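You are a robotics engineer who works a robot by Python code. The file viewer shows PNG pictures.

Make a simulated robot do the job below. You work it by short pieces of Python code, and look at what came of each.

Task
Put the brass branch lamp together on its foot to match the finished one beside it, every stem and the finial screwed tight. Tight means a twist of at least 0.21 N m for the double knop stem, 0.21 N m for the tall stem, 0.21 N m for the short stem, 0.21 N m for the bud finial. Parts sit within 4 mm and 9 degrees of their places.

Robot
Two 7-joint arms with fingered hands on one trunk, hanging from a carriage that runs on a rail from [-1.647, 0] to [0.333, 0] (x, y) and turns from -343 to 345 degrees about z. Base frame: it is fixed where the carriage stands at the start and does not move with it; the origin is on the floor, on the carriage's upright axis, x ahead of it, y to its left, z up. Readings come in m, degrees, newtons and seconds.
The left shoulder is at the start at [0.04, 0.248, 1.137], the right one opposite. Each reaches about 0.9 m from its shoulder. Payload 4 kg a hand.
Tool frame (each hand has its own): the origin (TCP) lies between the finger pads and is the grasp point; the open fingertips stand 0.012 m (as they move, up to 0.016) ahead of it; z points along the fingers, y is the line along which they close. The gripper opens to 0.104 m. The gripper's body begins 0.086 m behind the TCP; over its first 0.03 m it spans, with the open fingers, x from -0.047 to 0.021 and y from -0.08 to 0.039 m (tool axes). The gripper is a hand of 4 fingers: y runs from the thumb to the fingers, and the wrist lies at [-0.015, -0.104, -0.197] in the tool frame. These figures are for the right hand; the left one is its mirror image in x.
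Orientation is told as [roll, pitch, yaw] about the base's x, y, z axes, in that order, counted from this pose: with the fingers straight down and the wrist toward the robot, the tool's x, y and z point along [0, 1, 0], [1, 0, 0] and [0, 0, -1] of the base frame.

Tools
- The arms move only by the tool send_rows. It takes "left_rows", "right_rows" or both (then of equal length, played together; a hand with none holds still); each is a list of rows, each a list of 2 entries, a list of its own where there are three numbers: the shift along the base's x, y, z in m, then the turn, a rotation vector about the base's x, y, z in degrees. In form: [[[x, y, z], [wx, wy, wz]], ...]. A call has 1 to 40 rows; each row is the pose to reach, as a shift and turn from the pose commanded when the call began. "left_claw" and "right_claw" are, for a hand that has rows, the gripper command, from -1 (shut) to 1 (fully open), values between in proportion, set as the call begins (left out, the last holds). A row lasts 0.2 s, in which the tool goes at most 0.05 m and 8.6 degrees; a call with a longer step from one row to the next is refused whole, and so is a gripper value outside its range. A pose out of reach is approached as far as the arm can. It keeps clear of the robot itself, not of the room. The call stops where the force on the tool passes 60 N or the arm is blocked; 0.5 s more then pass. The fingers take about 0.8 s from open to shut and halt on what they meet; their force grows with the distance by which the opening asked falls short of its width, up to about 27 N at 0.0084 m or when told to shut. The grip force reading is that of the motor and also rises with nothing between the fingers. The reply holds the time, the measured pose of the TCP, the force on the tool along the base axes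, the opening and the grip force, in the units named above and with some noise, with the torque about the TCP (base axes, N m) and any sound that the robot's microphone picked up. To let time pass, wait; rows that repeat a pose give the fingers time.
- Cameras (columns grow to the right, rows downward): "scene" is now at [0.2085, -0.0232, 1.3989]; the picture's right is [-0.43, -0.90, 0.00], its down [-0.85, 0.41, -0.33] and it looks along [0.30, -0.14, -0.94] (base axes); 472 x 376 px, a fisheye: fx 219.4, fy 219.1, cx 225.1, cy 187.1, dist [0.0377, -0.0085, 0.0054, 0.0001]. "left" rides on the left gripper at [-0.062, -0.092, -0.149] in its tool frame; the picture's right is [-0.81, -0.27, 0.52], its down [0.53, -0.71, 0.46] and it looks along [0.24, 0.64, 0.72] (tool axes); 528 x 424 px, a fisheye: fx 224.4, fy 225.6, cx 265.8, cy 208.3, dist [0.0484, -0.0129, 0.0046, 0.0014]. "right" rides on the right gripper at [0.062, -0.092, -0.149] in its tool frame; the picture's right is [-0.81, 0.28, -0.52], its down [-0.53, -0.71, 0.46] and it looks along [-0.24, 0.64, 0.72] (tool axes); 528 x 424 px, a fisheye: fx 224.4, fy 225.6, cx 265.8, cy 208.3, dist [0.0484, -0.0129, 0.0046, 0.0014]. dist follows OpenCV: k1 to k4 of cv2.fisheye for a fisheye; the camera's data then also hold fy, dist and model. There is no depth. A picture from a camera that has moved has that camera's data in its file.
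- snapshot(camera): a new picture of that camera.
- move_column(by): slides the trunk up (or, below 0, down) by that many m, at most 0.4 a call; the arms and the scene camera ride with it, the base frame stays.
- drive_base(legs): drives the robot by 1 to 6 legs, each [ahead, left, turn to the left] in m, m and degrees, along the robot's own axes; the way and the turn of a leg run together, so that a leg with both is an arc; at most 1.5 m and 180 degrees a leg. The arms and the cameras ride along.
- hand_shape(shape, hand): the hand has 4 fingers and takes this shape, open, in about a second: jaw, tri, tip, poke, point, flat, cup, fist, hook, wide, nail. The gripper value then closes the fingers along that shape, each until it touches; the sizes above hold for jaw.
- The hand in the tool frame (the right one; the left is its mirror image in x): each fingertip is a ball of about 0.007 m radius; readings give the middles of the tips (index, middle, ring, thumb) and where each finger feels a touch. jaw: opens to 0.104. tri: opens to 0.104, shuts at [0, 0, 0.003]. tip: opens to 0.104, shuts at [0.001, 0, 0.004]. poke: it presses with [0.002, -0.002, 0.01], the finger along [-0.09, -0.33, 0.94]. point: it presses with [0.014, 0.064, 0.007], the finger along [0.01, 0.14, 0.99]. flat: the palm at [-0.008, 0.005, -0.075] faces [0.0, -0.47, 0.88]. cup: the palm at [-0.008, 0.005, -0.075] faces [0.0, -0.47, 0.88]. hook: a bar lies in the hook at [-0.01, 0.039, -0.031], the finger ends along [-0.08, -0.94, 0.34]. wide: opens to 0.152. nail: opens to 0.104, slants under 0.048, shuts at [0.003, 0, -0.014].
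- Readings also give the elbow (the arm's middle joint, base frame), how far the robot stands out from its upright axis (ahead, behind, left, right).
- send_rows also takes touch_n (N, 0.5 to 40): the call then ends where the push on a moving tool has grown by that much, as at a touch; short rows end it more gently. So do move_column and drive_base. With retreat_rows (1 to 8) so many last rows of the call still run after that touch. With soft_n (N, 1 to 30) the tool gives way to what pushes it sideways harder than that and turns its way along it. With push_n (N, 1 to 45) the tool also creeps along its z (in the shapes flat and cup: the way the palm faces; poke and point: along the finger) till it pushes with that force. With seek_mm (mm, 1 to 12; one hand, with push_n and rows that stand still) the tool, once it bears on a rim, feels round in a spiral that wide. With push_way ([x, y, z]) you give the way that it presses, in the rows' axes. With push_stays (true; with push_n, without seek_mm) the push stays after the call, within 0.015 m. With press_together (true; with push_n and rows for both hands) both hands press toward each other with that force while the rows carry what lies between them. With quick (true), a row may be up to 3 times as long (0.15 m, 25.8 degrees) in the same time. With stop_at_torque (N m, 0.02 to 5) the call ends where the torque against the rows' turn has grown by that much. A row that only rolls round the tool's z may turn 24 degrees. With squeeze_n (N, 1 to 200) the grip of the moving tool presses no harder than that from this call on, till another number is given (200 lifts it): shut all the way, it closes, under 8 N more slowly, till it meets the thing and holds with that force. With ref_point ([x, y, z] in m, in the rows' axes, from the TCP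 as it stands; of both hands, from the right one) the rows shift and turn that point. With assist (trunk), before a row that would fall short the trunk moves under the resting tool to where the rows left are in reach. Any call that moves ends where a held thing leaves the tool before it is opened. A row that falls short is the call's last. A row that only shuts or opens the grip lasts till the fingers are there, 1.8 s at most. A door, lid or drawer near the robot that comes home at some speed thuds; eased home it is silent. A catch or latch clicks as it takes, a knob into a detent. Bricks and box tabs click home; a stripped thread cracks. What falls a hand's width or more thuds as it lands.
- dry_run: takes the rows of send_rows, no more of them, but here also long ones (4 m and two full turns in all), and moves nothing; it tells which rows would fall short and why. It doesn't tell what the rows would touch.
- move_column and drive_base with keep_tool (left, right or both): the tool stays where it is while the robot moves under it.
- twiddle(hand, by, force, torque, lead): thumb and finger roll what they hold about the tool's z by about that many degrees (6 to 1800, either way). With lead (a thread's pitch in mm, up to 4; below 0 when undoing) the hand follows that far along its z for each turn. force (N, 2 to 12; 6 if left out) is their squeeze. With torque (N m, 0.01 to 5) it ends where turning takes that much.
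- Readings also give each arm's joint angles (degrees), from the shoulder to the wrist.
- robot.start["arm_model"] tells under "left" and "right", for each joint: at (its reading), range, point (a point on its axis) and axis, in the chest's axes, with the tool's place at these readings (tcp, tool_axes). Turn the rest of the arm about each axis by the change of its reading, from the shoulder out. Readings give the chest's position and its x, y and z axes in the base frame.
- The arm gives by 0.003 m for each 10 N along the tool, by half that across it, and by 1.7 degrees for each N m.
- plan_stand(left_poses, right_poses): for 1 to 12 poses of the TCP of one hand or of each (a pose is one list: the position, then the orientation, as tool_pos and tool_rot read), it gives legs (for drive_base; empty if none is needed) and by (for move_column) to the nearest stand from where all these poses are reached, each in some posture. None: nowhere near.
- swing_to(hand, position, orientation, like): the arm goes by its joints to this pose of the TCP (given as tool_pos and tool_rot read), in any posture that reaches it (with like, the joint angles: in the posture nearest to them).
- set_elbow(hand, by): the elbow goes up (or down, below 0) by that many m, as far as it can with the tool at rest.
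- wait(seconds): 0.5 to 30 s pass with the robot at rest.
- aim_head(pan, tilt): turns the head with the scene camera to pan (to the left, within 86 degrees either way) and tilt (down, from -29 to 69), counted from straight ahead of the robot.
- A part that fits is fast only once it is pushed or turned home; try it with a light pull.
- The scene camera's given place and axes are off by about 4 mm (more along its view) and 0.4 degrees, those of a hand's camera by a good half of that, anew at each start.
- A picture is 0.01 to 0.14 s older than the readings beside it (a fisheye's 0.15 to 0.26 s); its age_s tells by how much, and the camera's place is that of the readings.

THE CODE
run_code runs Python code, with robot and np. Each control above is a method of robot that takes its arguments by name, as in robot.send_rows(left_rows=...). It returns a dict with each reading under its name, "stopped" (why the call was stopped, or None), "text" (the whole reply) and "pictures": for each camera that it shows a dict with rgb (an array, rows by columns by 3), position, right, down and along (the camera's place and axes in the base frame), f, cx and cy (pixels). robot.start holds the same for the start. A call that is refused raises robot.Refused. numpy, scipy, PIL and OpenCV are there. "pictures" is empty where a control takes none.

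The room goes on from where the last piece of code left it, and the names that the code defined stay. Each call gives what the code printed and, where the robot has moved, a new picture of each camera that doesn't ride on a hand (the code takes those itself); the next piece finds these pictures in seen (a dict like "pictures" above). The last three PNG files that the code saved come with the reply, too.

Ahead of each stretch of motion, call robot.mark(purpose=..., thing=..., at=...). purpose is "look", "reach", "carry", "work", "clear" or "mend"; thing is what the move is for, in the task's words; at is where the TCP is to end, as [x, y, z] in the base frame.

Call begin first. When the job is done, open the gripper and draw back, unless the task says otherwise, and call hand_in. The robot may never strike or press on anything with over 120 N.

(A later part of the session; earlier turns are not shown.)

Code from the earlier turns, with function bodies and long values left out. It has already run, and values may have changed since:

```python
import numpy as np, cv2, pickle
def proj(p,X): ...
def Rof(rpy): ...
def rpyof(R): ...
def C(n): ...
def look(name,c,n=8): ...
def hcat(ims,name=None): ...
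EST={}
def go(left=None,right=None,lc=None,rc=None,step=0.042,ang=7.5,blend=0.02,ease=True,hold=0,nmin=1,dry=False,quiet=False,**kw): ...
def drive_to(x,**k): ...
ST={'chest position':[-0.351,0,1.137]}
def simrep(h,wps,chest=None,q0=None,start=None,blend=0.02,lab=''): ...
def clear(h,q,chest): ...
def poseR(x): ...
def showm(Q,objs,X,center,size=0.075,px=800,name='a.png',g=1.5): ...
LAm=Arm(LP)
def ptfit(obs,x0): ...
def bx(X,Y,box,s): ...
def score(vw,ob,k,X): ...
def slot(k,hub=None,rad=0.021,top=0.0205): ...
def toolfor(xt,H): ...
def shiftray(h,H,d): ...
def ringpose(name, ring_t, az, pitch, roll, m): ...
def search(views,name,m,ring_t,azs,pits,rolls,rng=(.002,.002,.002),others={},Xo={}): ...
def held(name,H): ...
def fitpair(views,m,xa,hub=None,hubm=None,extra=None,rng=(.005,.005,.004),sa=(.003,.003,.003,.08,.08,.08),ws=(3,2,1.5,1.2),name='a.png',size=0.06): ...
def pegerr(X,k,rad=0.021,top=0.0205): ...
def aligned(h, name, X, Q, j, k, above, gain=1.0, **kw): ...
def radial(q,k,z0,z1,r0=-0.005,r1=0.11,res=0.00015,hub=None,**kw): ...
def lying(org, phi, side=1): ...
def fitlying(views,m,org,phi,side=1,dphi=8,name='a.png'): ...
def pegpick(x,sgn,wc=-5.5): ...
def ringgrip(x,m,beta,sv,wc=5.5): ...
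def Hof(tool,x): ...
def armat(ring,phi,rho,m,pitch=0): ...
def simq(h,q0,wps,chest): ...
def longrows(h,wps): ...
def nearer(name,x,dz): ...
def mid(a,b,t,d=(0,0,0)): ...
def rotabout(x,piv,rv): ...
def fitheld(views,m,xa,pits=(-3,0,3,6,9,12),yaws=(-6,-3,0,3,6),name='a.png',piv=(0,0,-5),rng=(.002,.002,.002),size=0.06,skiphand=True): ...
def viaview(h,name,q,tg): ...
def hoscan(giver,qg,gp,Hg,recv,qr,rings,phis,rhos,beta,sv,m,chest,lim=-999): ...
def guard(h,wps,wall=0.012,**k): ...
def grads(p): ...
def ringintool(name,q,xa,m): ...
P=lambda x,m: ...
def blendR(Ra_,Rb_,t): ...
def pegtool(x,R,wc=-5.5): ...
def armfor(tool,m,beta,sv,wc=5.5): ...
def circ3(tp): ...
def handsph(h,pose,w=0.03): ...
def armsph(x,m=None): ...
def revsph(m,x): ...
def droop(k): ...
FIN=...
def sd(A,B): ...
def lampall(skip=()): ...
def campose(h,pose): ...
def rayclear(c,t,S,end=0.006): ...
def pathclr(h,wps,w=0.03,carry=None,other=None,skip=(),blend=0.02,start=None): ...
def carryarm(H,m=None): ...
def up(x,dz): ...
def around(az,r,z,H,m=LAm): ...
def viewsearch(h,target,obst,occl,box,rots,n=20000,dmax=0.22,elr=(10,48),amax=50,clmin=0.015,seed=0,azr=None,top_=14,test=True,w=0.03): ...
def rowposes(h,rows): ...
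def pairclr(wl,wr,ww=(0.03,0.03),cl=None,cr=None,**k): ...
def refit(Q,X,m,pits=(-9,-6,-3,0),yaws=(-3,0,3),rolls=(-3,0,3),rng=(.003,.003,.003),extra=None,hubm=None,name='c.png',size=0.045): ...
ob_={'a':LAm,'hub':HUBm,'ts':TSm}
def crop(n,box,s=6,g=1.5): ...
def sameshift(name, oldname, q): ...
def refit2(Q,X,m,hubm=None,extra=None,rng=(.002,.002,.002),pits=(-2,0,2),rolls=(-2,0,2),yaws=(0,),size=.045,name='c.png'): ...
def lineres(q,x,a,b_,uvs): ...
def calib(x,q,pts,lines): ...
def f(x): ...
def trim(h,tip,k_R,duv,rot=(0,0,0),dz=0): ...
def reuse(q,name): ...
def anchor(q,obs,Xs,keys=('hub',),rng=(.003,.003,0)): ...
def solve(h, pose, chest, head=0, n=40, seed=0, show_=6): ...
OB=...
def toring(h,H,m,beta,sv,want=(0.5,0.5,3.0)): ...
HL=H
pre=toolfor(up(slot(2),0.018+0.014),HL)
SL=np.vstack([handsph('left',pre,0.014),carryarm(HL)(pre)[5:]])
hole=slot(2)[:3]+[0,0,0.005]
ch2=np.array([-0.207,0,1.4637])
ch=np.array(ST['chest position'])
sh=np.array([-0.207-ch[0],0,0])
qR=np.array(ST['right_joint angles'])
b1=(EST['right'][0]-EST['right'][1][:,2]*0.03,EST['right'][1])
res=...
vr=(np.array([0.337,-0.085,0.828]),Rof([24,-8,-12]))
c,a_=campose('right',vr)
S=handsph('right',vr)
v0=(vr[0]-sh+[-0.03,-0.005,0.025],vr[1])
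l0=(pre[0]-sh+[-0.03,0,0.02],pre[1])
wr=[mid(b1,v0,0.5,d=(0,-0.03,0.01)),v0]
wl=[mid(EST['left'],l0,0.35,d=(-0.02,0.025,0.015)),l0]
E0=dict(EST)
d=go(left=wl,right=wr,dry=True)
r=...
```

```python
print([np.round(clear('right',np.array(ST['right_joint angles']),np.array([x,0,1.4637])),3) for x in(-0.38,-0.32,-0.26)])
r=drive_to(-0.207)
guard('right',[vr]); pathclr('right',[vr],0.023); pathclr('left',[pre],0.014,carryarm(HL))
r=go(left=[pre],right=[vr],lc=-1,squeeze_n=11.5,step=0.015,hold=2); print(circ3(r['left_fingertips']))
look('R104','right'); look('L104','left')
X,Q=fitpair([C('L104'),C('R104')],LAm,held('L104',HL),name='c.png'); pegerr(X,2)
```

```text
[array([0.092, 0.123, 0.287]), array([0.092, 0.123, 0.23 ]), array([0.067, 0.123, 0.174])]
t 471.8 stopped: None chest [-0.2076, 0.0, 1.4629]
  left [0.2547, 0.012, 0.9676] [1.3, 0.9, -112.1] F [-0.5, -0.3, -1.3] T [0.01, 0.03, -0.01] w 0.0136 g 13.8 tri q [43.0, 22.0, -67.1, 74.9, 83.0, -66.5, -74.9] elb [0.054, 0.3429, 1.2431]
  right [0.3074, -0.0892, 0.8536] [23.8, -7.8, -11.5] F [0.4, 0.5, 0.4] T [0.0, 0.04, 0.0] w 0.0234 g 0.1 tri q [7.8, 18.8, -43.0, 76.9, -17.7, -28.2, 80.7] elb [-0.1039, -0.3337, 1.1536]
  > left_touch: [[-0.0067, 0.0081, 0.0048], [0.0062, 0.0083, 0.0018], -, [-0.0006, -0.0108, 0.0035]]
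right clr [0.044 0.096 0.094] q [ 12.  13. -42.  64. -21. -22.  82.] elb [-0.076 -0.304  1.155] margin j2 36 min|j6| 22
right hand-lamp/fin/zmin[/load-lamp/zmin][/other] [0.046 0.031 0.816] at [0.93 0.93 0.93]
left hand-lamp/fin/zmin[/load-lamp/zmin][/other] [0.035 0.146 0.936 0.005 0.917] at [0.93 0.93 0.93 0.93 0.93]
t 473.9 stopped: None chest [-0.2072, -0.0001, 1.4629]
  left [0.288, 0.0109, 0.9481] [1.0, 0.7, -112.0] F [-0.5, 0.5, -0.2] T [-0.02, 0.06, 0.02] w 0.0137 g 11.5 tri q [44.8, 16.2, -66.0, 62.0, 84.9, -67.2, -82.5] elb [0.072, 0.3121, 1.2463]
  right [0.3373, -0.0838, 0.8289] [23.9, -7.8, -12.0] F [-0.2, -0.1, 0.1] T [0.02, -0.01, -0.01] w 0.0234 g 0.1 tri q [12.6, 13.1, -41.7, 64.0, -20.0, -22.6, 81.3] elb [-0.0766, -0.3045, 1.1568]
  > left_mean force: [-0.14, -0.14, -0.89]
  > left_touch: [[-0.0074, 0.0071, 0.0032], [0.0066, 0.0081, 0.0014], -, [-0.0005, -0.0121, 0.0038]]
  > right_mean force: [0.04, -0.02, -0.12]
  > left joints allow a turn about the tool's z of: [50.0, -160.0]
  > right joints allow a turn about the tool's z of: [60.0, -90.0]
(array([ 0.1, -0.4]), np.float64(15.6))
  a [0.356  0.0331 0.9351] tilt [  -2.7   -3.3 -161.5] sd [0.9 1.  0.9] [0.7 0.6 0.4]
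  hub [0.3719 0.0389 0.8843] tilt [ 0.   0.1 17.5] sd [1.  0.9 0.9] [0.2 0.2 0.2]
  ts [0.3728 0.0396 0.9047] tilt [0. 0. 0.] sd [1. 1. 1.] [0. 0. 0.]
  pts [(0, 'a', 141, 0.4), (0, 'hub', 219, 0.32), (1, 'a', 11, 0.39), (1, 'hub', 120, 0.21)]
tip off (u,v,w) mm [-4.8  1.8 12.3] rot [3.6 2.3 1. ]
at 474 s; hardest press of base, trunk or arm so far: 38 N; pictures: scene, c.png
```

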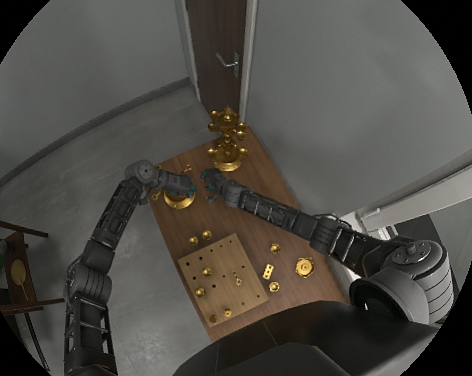

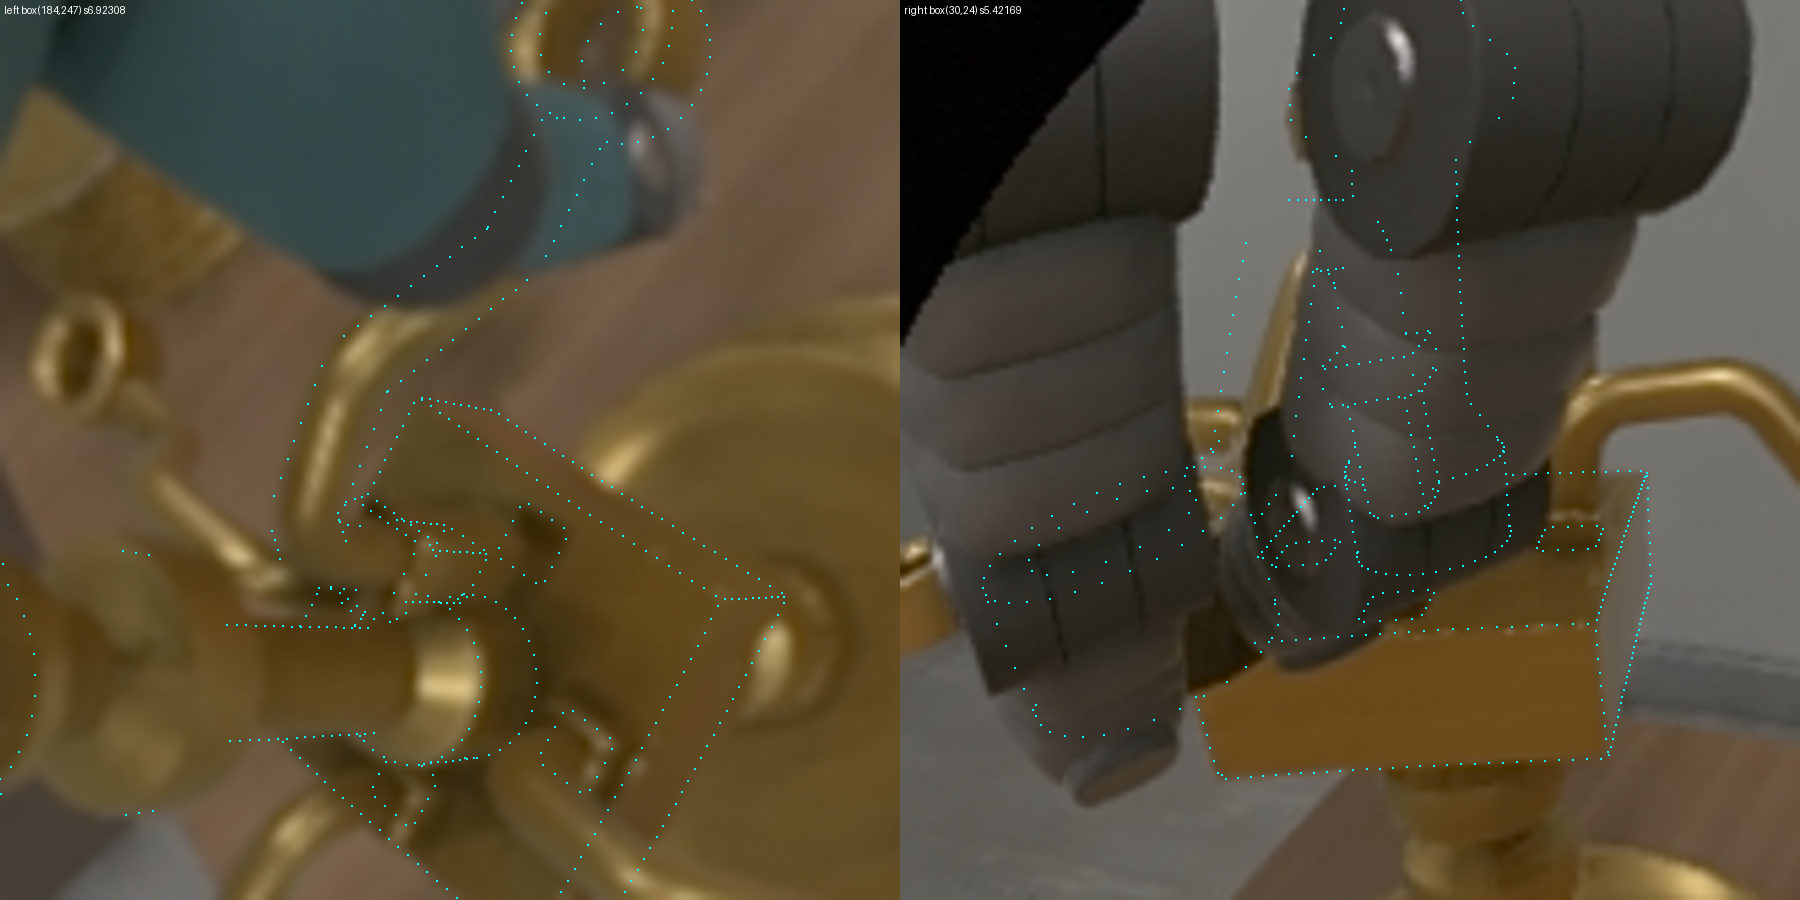

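```python
for rp,dp in (([31,-8,-1],(-0.004,0.003,0.002)),([36,-6,-8],(-0.002,0.003,0.004)),([28,-4,3],(-0.008,0.0,0.0))):
    v=(vr[0]+dp,Rof(rp)); c,a_=campose('right',v); S=handsph('right',v); d=hole-c
    print(np.round(c,3),round(np.linalg.norm(d),3),np.degrees(np.arctan2(d[1],d[0])).round(),np.degrees(np.arccos(d@a_/np.linalg.norm(d))).round(),np.round([rayclear(c,hole,np.vstack([lampall(('hub',)),SL])),sd(S,lampall()),sd(S,FIN),sd(S,SL)],3)); guard('right',[v])
```

```text
[ 0.219 -0.104  0.975] 0.202 46.0 37.0 [0.014 0.042 0.025 0.064]
right clr [0.028 0.085 0.067] q [ 21.  22. -57.  60.  -3.  -7.  79.] elb [-0.041 -0.345  1.178] margin j2 36 min|j6| 7
[ 0.223 -0.104  0.979] 0.201 47.0 38.0 [0.014 0.047 0.026 0.063]
right clr [0.039 0.081 0.073] q [ 17.  19. -50.  60.  -5.  -7.  83.] elb [-0.057 -0.334  1.169] margin j2 36 min|j6| 7
[ 0.227 -0.106  0.982] 0.201 48.0 38.0 [0.014 0.043 0.02  0.062]
right clr [0.013 0.097 0.058] q [ 29.  25. -70.  61.  13. -10.  74.] elb [-0.012 -0.36   1.199] margin j2 36 min|j6| 10
at 474 s; hardest press of base, trunk or arm so far: 38 N; pictures: none, as the robot has not moved
```

```python
vr=(np.array([0.333,-0.082,0.833]),Rof([35,-6,-10])); guard('right',[vr])
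robot.mark(purpose="look",thing="peg of the last long arm over the rear hole",at=[float(x) for x in vr[0]])
r=go(right=[vr],step=0.015,ang=5,hold=2)
look('R105','right'); look('L105','left')
X,Q=fitpair([C('L105'),C('R105')],LAm,X['a'],name='b.png'); pegerr(X,2)
X2,Q2=refit2(Q,X,LAm,rng=(.0028,.0028,.0021),pits=(-4,-2,0,2),rolls=(-3,0,3),yaws=(0,)); pegerr(X2,2)
```

```text
right clr [0.044 0.084 0.08 ] q [ 15.  18. -46.  62.  -8. -10.  83.] elb [-0.068 -0.329  1.163] margin j2 36 min|j6| 10
t 475.4 stopped: None chest [-0.2072, 0.0, 1.4629]
  right [0.3312, -0.0821, 0.8324] [35.0, -6.2, -10.0] F [-0.1, -0.3, 0.4] T [0.0, -0.02, 0.01] w 0.0234 g 0.0 tri q [14.4, 17.8, -46.1, 62.1, -8.5, -9.9, 82.7] elb [-0.0697, -0.3269, 1.1641]
  > right_mean force: [0.0, 0.23, -0.32]
  > right joints allow a turn about the tool's z of: [130.0, -60.0]
  a [0.3583 0.0302 0.9306] tilt [  -2.4   -2.6 -162.2] sd [0.9 1.  0.9] [0.5 0.3 0.3]
  hub [0.3723 0.0395 0.8846] tilt [ 0.1  0.2 17.9] sd [1.  1.  0.9] [0.2 0.2 0.2]
  ts [0.3728 0.0396 0.9047] tilt [0. 0. 0.] sd [1. 1. 1.] [0. 0. 0.]
  pts [(0, 'a', 135, 0.46), (0, 'hub', 214, 0.27), (1, 'a', 91, 0.41), (1, 'hub', 146, 0.26)]
tip off (u,v,w) mm [-5.4  5.5  7.6] rot [ 3.1  1.7 -0. ]
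[(749, -3, -2, 0), (722, -3, 0, 0), (718, 0, -2, 0), (707, 0, 0, 0), (693, -3, -4, 0)]
  a [0.3569 0.0303 0.9306] tilt [  -0.6   -0.  -162.3] sd [0.4 0.4 0.4] [0.5 0.2 0.2]
  hub [0.3722 0.0394 0.8846] tilt [ 0.3  0.3 17.9] sd [0.4 0.4 0.4] [0.2 0.2 0.2]
  ts [0.3728 0.0396 0.9047] tilt [0. 0. 0.] sd [1. 1. 1.] [0. 0. 0.]
  pts [(0, 'a', 122, 0.32), (0, 'hub', 206, 0.27), (1, 'a', 77, 0.33), (1, 'hub', 141, 0.22)]
tip off (u,v,w) mm [-3.5  4.2  7.5] rot [ 0.5 -0.2 -0.1]
at 475 s; hardest press of base, trunk or arm so far: 38 N; pictures: scene, b.png, c.png
```

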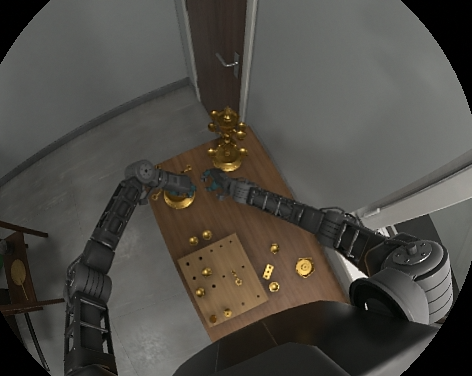

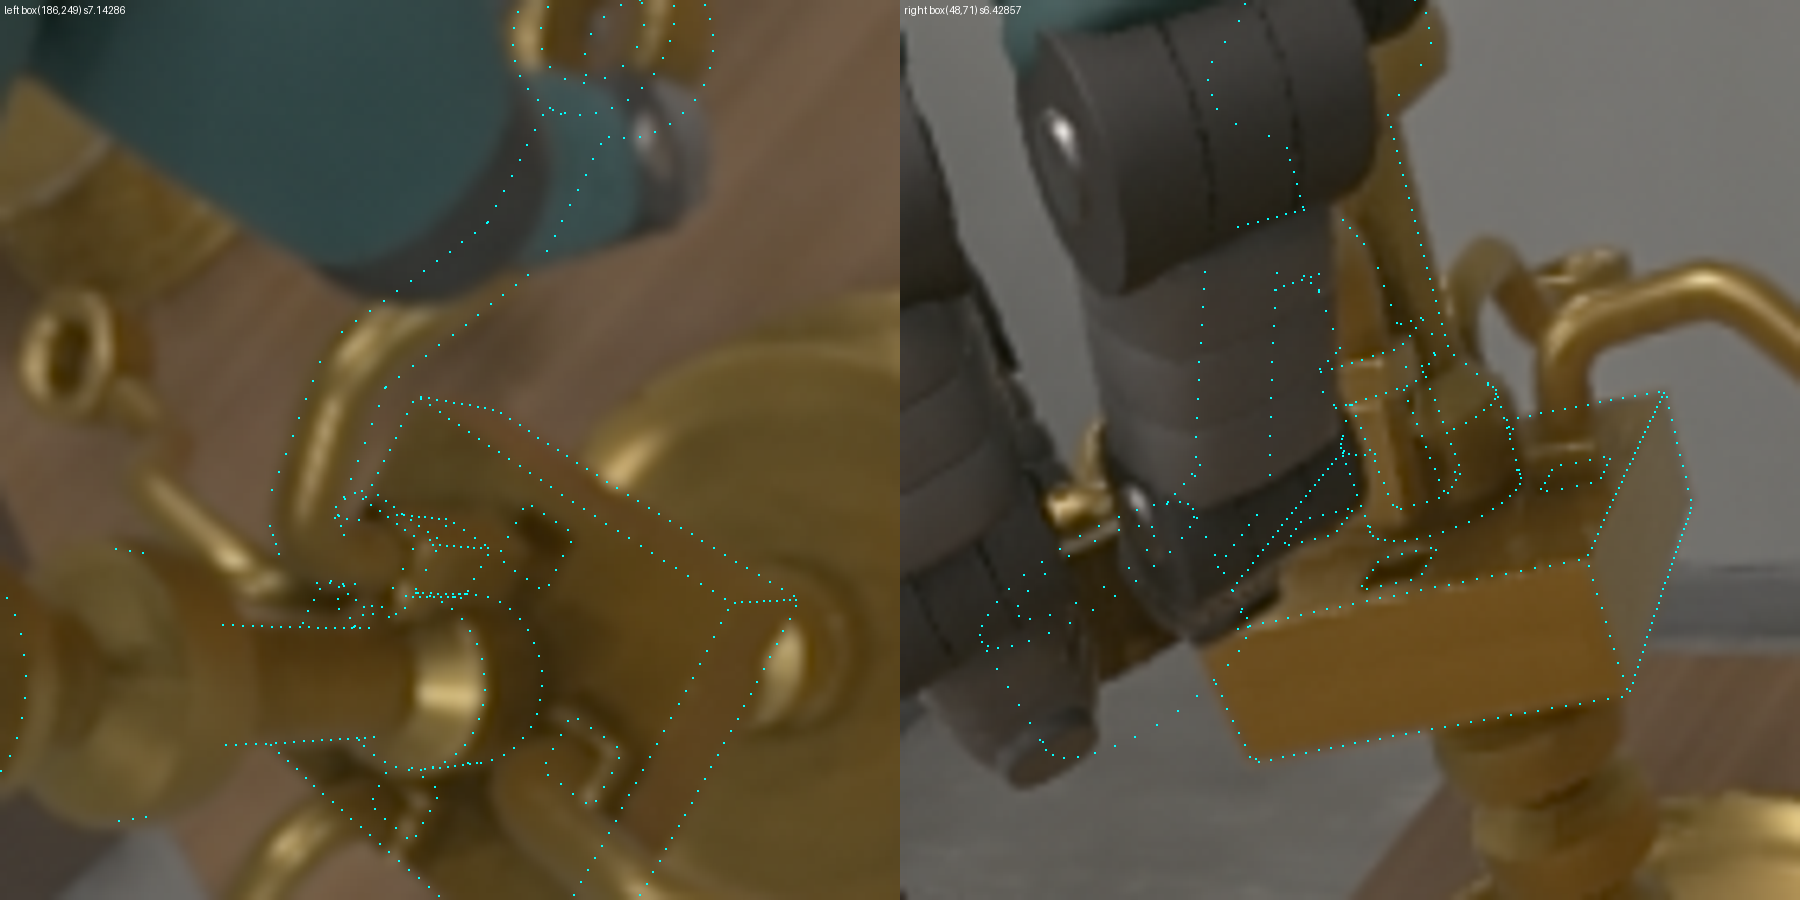

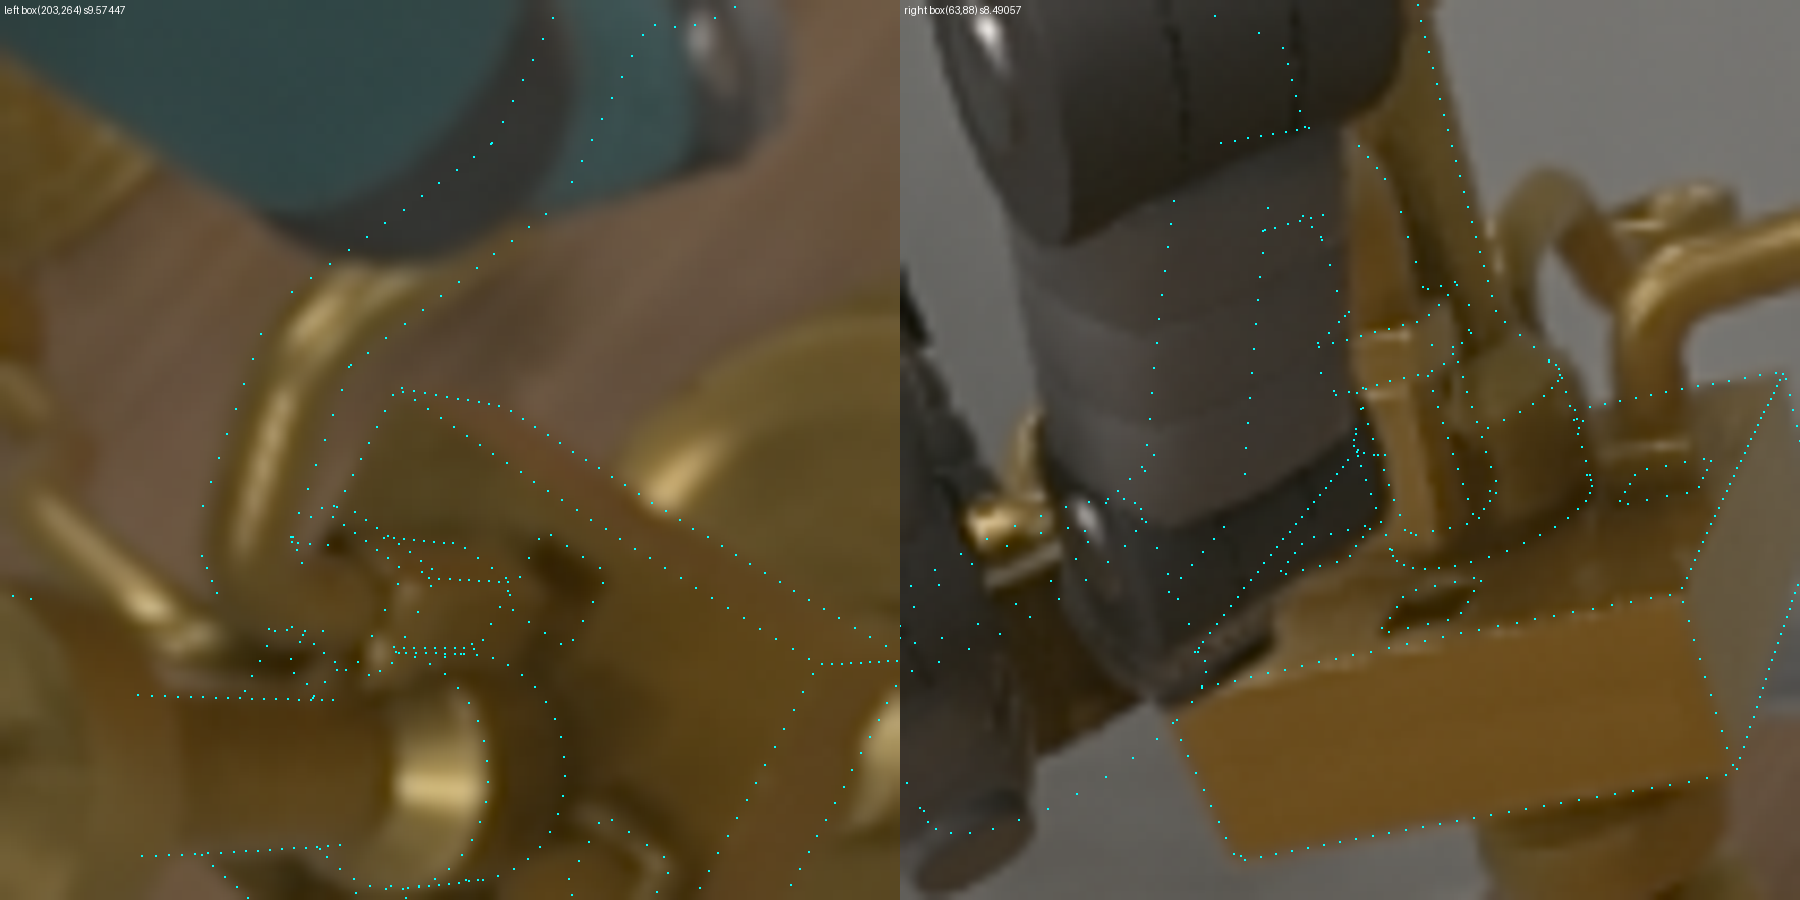

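```python
hcat([crop('L105',(218,295,278,355),14,2.0),crop('R105',(100,112,160,172),14,2.0)],'c.png')
print(rpyof(EST['left'][1]), Q2[0]['position']-C('L105')['position'],Q2[1]['position']-C('R105')['position'])
```

```text
[   0.9576    0.6514 -112.0305] [0.0013 0.0004 0.0012] [-0.0019 -0.0039 -0.0013]
at 475 s; hardest press of base, trunk or arm so far: 38 N; pictures: c.png
```

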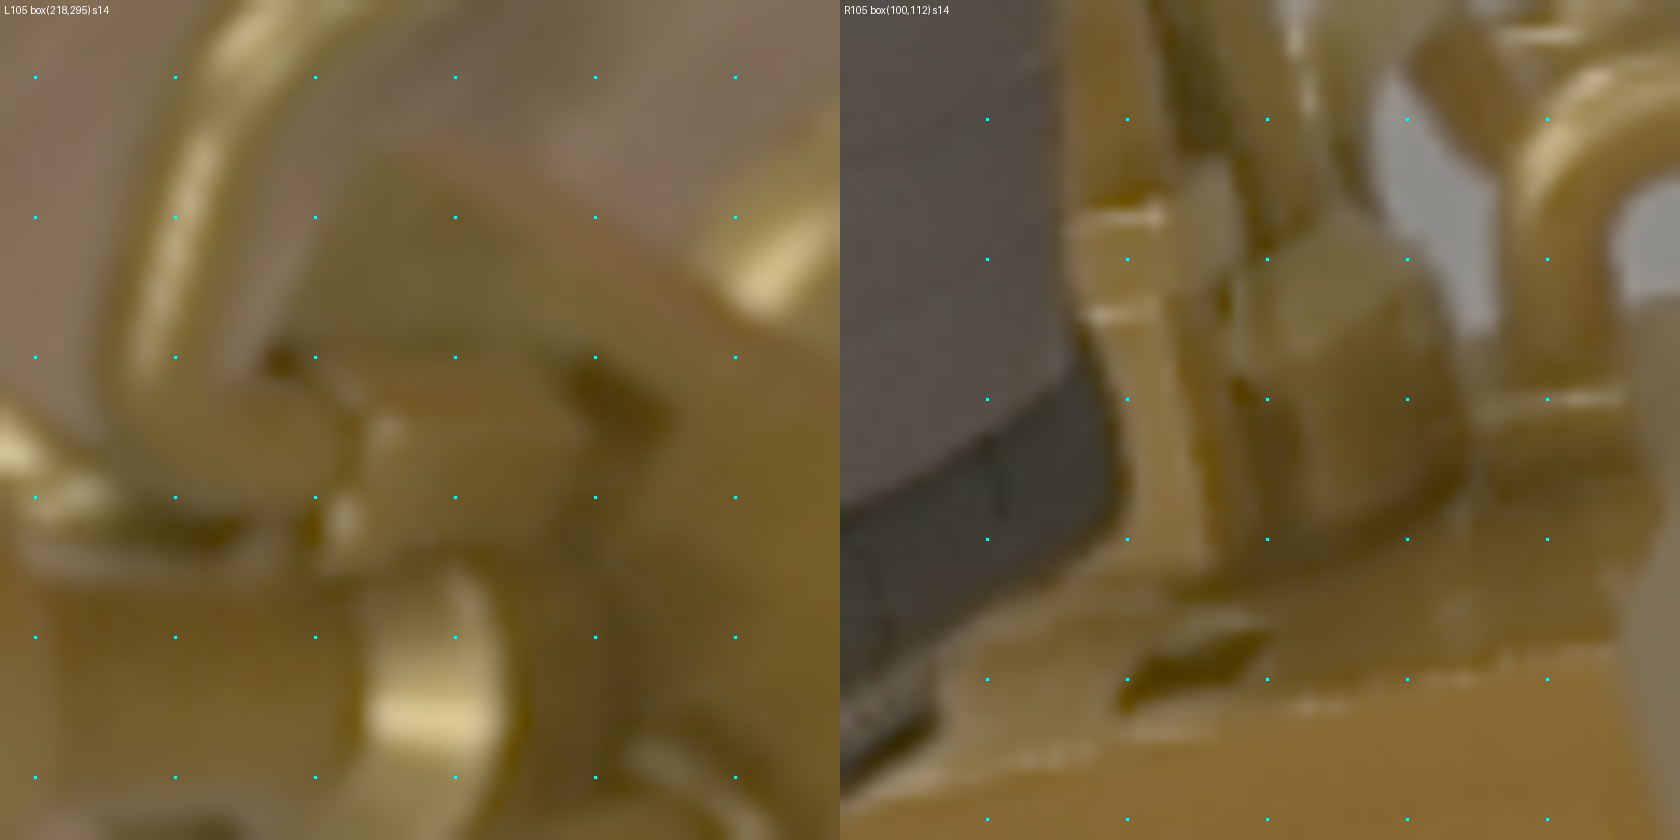

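```python
qL,qR=Q2; bL=(218,295); bR=(100,112)
obs=[(qR,m_,bx(*uv,bR,14)) for m_,uv in [((5.3,5.5,3.5),(322,215)),((-5.3,5.5,3.5),(388,155)),((5.3,5.5,-1.2),(330,305)),((3.85,3.85,-17.4),(367,570)),((3.85,-3.85,-17.4),(295,578))]]
obs+=[(qL,m_,bx(*uv,bL,14)) for m_,uv in [((5.3,5.5,3.5),(278,347)),((5.3,-5.5,3.5),(385,425)),((-5.3,-5.5,3.5),(330,568)),((3.85,-3.85,-17.4),(590,435)),((3.85,3.85,-17.4),(520,365))]]
xa_=X2['a']; obs.append((qL,(70.8,0,12),proj(qL,poseR(xa_)@[0.0708,0,0.012]+xa_[:3])))
x3=ptfit(obs,xa_); X3={**X2,'a':x3}; pegerr(X3,2)
s2=slot(2,X2['hub'])
for q_,b_ in((qL,bL),(qR,bR)): print([np.round((proj(q_,s2[:3]+poseR(s2)@[a*.0045,b*.0045,0])-b_+.5)*14).tolist() for a,b in((1,1),(1,-1),(-1,-1),(-1,1))])
showm(Q2,ob_,X3,x3[:3]+poseR(x3)@[0.015,0,-0.005],size=.045,px=900,name='c.png')
Hn=ringintool('L105',qL,x3,LAm); print(np.round(Hn[1],3))
```

```text
[0.3564 0.0322 0.9294] [   2.1    5.  -163.8] [-0.1  0.5 -0.1  1.1  0.5 -0.3  1.  -1.  -1.9 -0.4  0.8 -1.2  0.9 -0.1 -0.1 -0.2 -0.5 -0.3 -0.9  0.4 -0.5  1.1]
tip off (u,v,w) mm [-2.4  1.   6.4] rot [-3.5 -4.2 -1.7]
[[587.0, 340.0], [682.0, 404.0], [624.0, 516.0], [531.0, 450.0]]
[[400.0, 685.0], [270.0, 712.0], [316.0, 642.0], [442.0, 615.0]]
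ring in tool [0.8 1.1 7.6] [ 0.112 -0.012 -0.994]
[[-0.78   0.616  0.112]
 [ 0.618  0.786 -0.012]
 [-0.096  0.06  -0.994]]
at 475 s; hardest press of base, trunk or arm so far: 38 N; pictures: c.png
```

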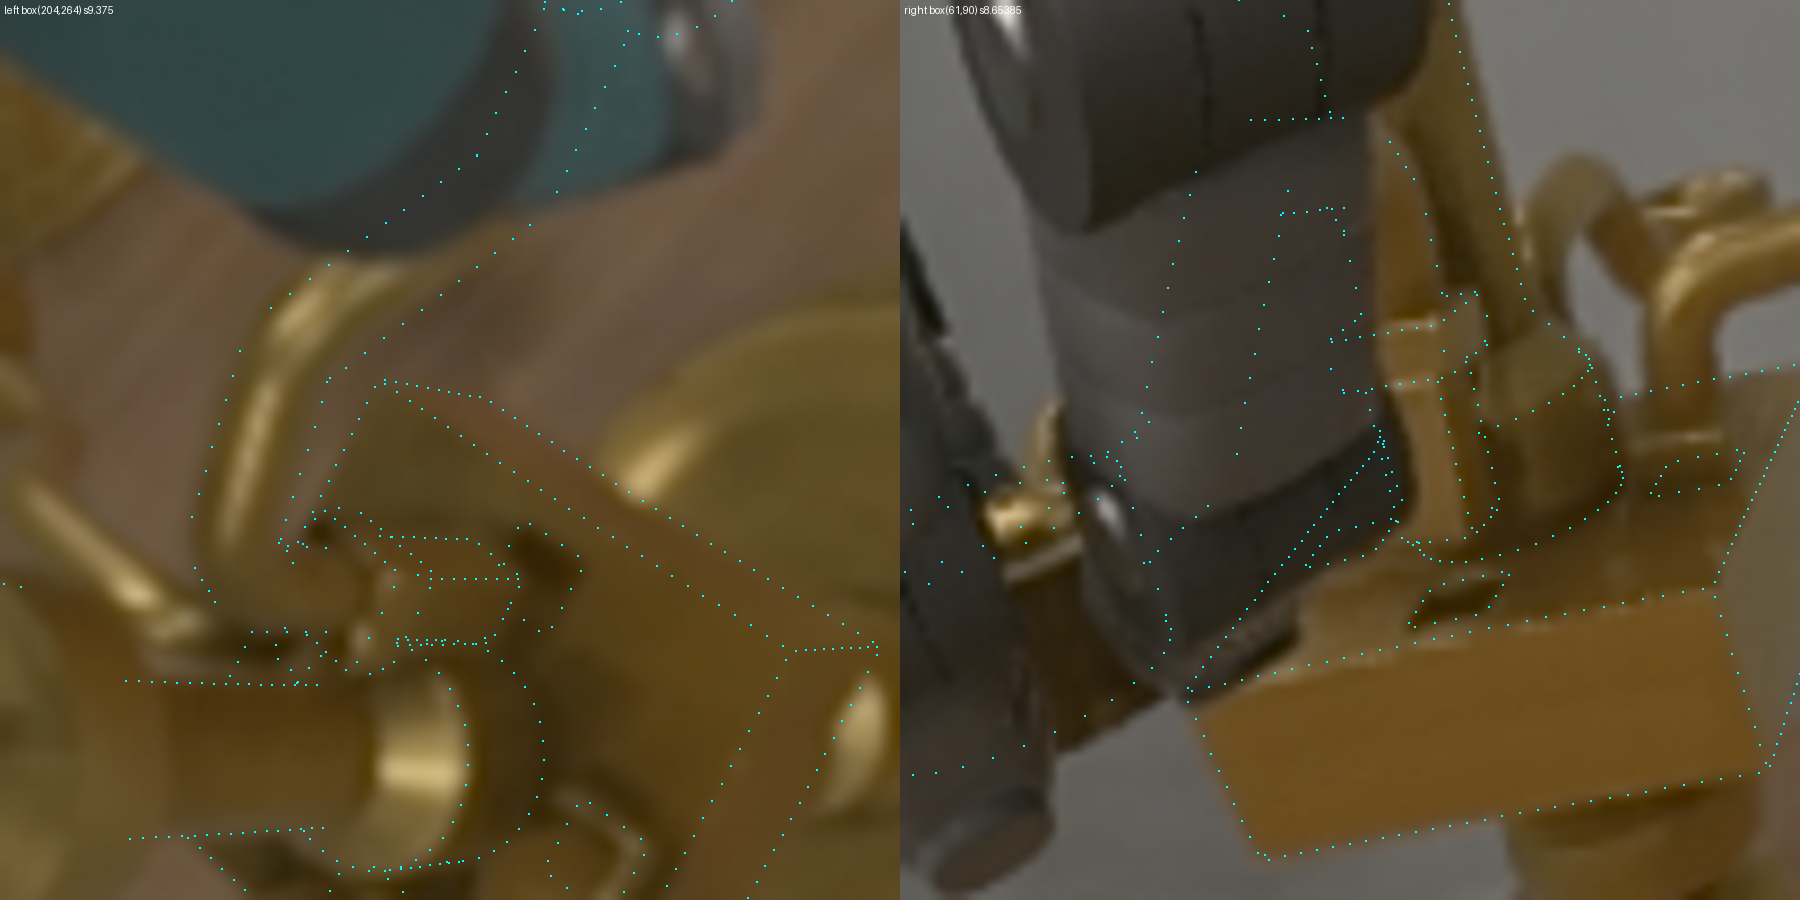

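```python
tg,xe=aligned('left','L105',X3,Q2,0,2,0.003)
print(tg[0]-EST['left'][0],rpyof(tg[1]))
robot.mark(purpose="carry",thing="last long arm into the rear hole",at=[float(x) for x in tg[0]-[0,0,0.019]])
r=go(left=[tg],step=0.006,ang=3,hold=2); print(circ3(r['left_fingertips']))
look('R106','right'); look('L106','left')
Xe={**X3,'a':xe}
qL=anchor(sameshift('L106','L105',Q2[0]),ob_,Xe); qR=reuse(Q2[1],'R106'); print(qL['position']-C('L106')['position'])
showm([qL,qR],ob_,Xe,xe[:3]+poseR(xe)@[0.015,0,-0.005],size=.045,px=900,name='b.png')
hcat([crop('L106',(218,295,278,355),14,2.0),crop('R106',(100,112,160,172),14,2.0)],'c.png')
```

```text
tip off (u,v,w) mm [-2.4  1.   6.4] rot [-3.5 -4.2 -1.7]
[-0.0051 -0.0006 -0.0086] [   6.3955    0.5328 -110.2832]
t 476.6 stopped: None chest [-0.2072, -0.0001, 1.4629]
  left [0.2808, 0.0115, 0.9379] [6.0, 0.2, -110.2] F [-0.9, -0.8, -1.2] T [0.01, -0.02, -0.01] w 0.0137 g 11.8 tri q [41.4, 19.5, -65.5, 68.0, 82.5, -61.0, -82.0] elb [0.0524, 0.3301, 1.236]
  > left_mean force: [-0.34, -0.36, -0.61]
  > left_touch: [[-0.0076, 0.0067, 0.0045], [0.006, 0.0077, 0.0021], -, [-0.0011, -0.011, 0.0029]]
  > left joints allow a turn about the tool's z of: [110.0, -140.0]
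(array([ 0.1, -0.4]), np.float64(15.6))
[0.0007 0.0016 0.0012]
at 477 s; hardest press of base, trunk or arm so far: 38 N; pictures: scene, b.png, c.png
```

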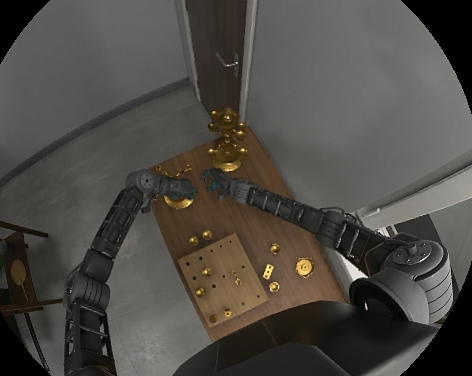

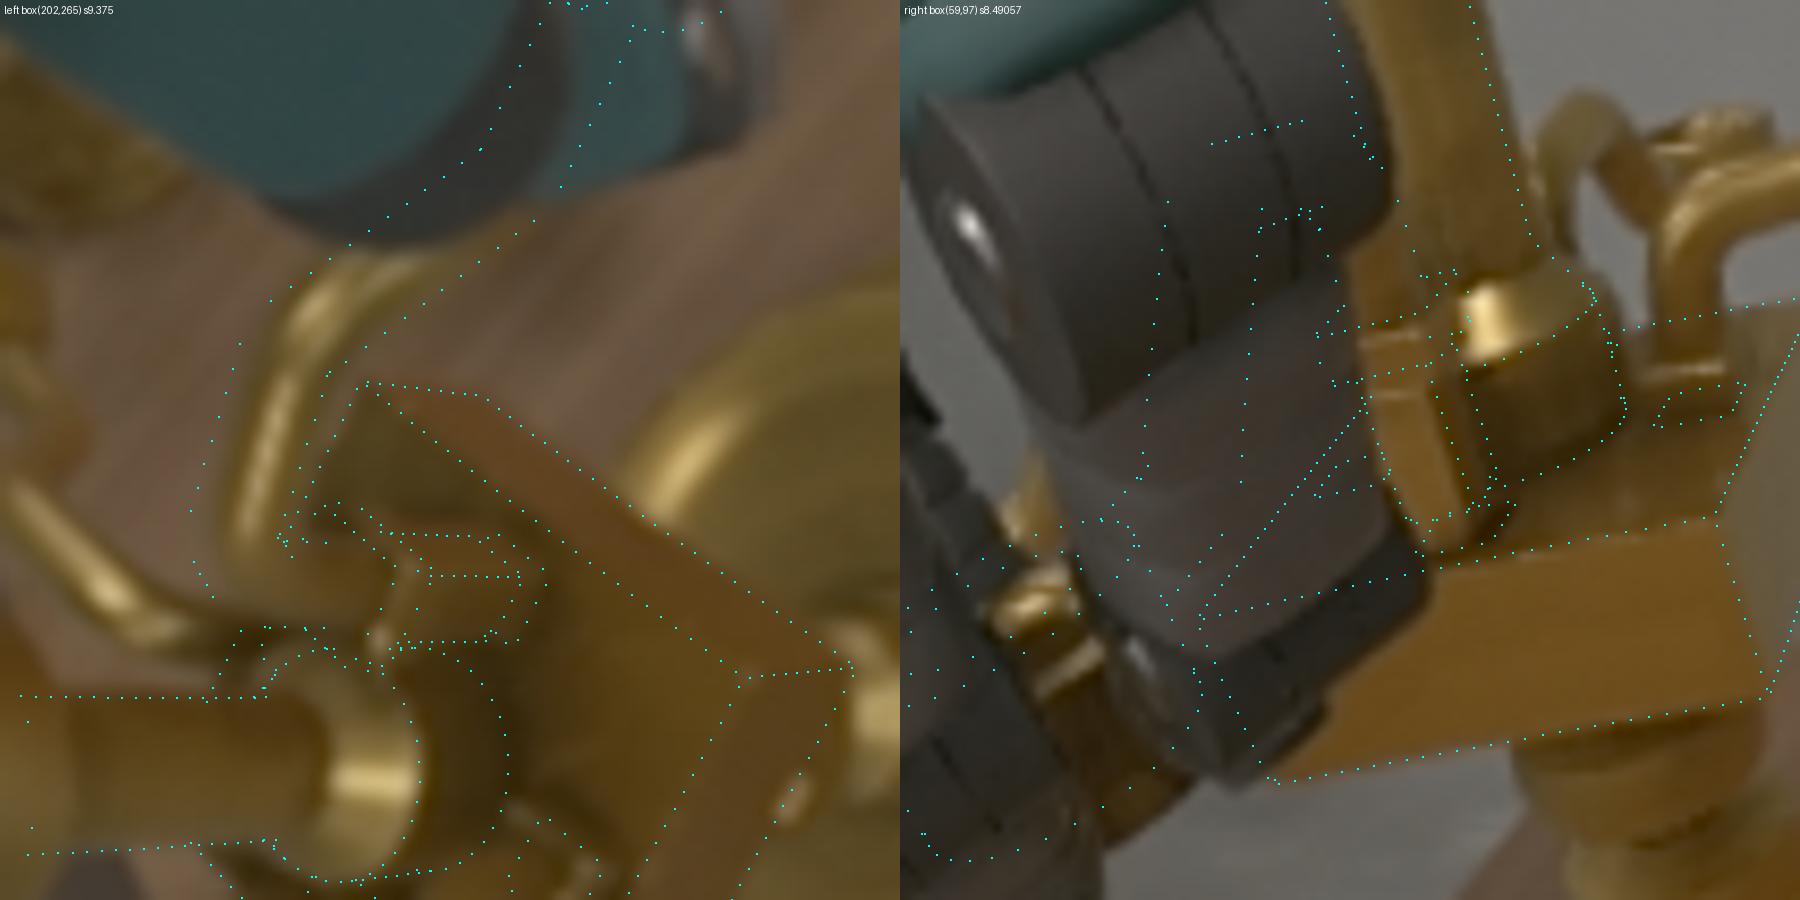

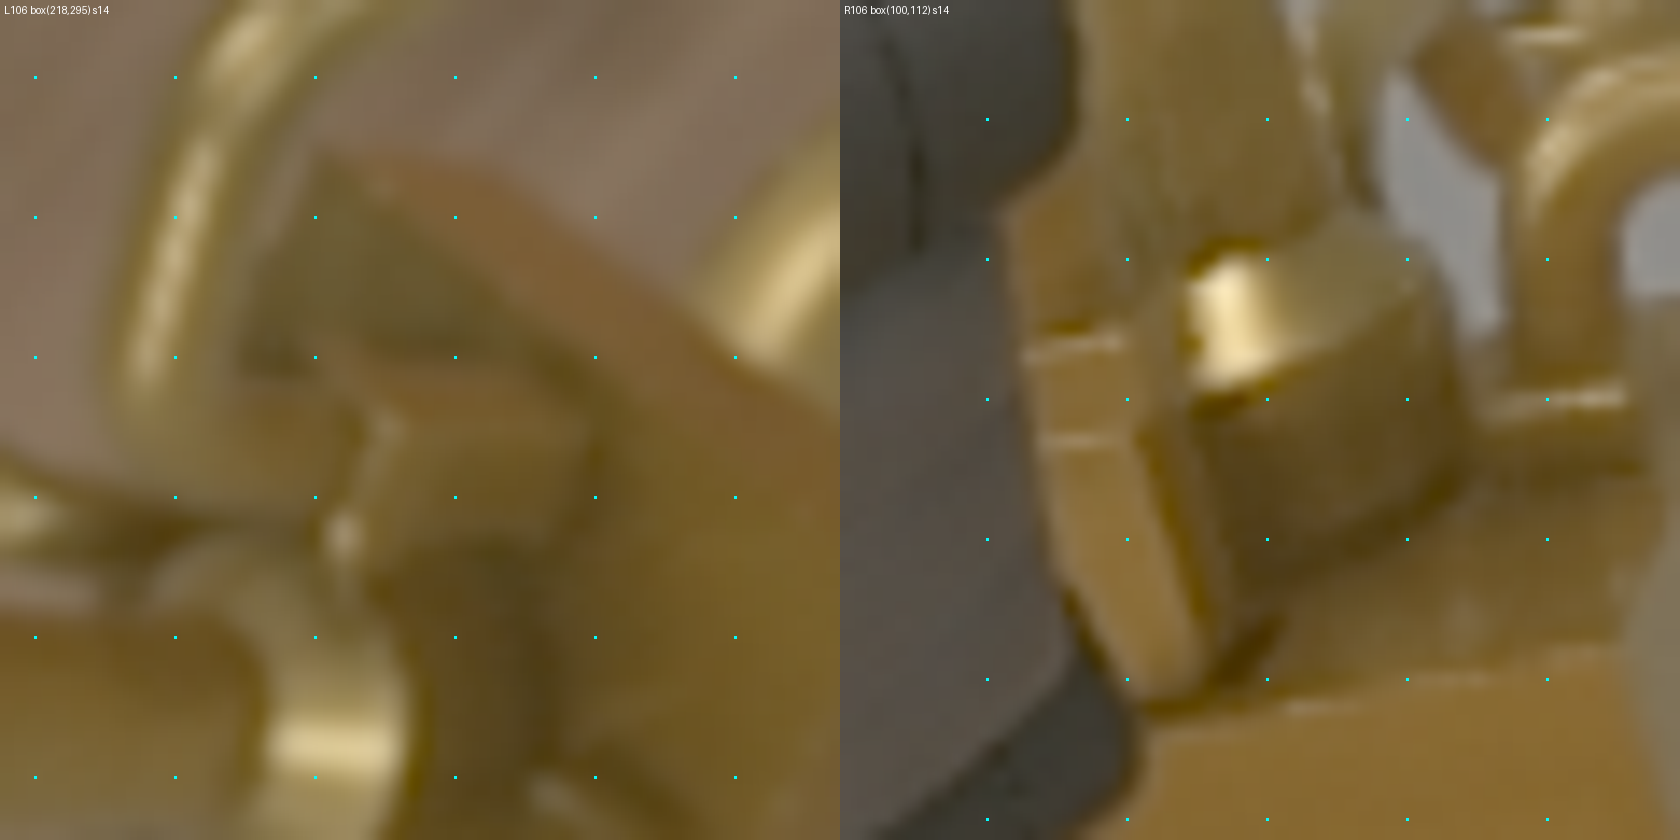

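```python
obs=[(qR,m_,bx(*uv,bR,14)) for m_,uv in [((5.3,5.5,3.5),(285,342)),((-5.3,5.5,3.5),(350,280)),((5.3,5.5,-1.2),(295,432)),((3.85,3.85,-17.4),(362,687)),((3.85,-3.85,-17.4),(293,700))]]
obs+=[(qL,m_,bx(*uv,bL,14)) for m_,uv in [((5.3,5.5,3.5),(278,347)),((5.3,-5.5,3.5),(385,427)),((-5.3,-5.5,3.5),(333,570)),((3.85,-3.85,-17.4),(590,435)),((3.85,3.85,-17.4),(522,365))]]
obs.append((qL,(70.8,0,12),proj(Q2[0],poseR(xa_)@[0.0708,0,0.012]+xa_[:3])))
x4=ptfit(obs,xe); X4={**X2,'a':x4}; tip,s0,Rs,Ra=pegerr(X4,2)
for q_,b_ in((qL,bL),(qR,bR)): print([np.round((proj(q_,s2[:3]+poseR(s2)@[a*.0045,b*.0045,0])-b_+.5)*14).tolist() for a,b in((1,1),(1,-1),(-1,-1),(-1,1))])
```

```text
[0.3514 0.033  0.9238] [  -0.3    1.3 -162.5] [-0.   0.6 -0.2  0.3  1.  -0.4  1.  -1.1 -2.  -0.3  1.  -1.1  1.1 -0.1 -0.1 -0.3 -0.2 -0.4 -0.7  0.3 -0.5  1.3]
tip off (u,v,w) mm [ 1.2 -0.3  0.7] rot [-0.1 -1.3 -0.3]
[[513.0, 370.0], [601.0, 439.0], [545.0, 550.0], [459.0, 479.0]]
[[400.0, 685.0], [270.0, 712.0], [316.0, 642.0], [442.0, 615.0]]
at 477 s; hardest press of base, trunk or arm so far: 38 N; pictures: none, as the robot has not moved
```

```python
tipE=tip-(qL['position']-C('L106')['position'])
wps=trim('left',tipE,Rs,(-1.2,0.3),(0,0.5,0),-0.005)
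r=go(left=wps[:1],step=0.004,ang=3,hold=1,quiet=True)
r=go(left=wps[1:],step=0.003,hold=2); print(circ3(r['left_fingertips']))
look('R107','right'); look('L107','left')
hcat([crop('L107',(218,295,278,355),14,2.0),crop('R107',(100,112,160,172),14,2.0)],'c.png')
```

```text
t 478.6 stopped: None chest [-0.2072, 0.0, 1.4629]
  left [0.2834, 0.0108, 0.9325] [6.6, 0.7, -110.2] F [0.9, 0.0, 0.4] T [0.06, 0.02, 0.01] w 0.0134 g 11.0 tri q [41.1, 19.2, -65.7, 67.5, 81.9, -60.2, -82.4] elb [0.0514, 0.3269, 1.236]
  > left_mean force: [0.1, -0.05, 0.01]
  > left_touch: [[-0.0074, 0.0073, 0.0037], [0.0062, 0.0067, 0.0024], -, [-0.0021, -0.0113, 0.0032]]
  > left joints allow a turn about the tool's z of: [110.0, -140.0]
(array([-0.7, -1.1]), np.float64(15.7))
at 479 s; hardest press of base, trunk or arm so far: 38 N; pictures: scene, c.png
```

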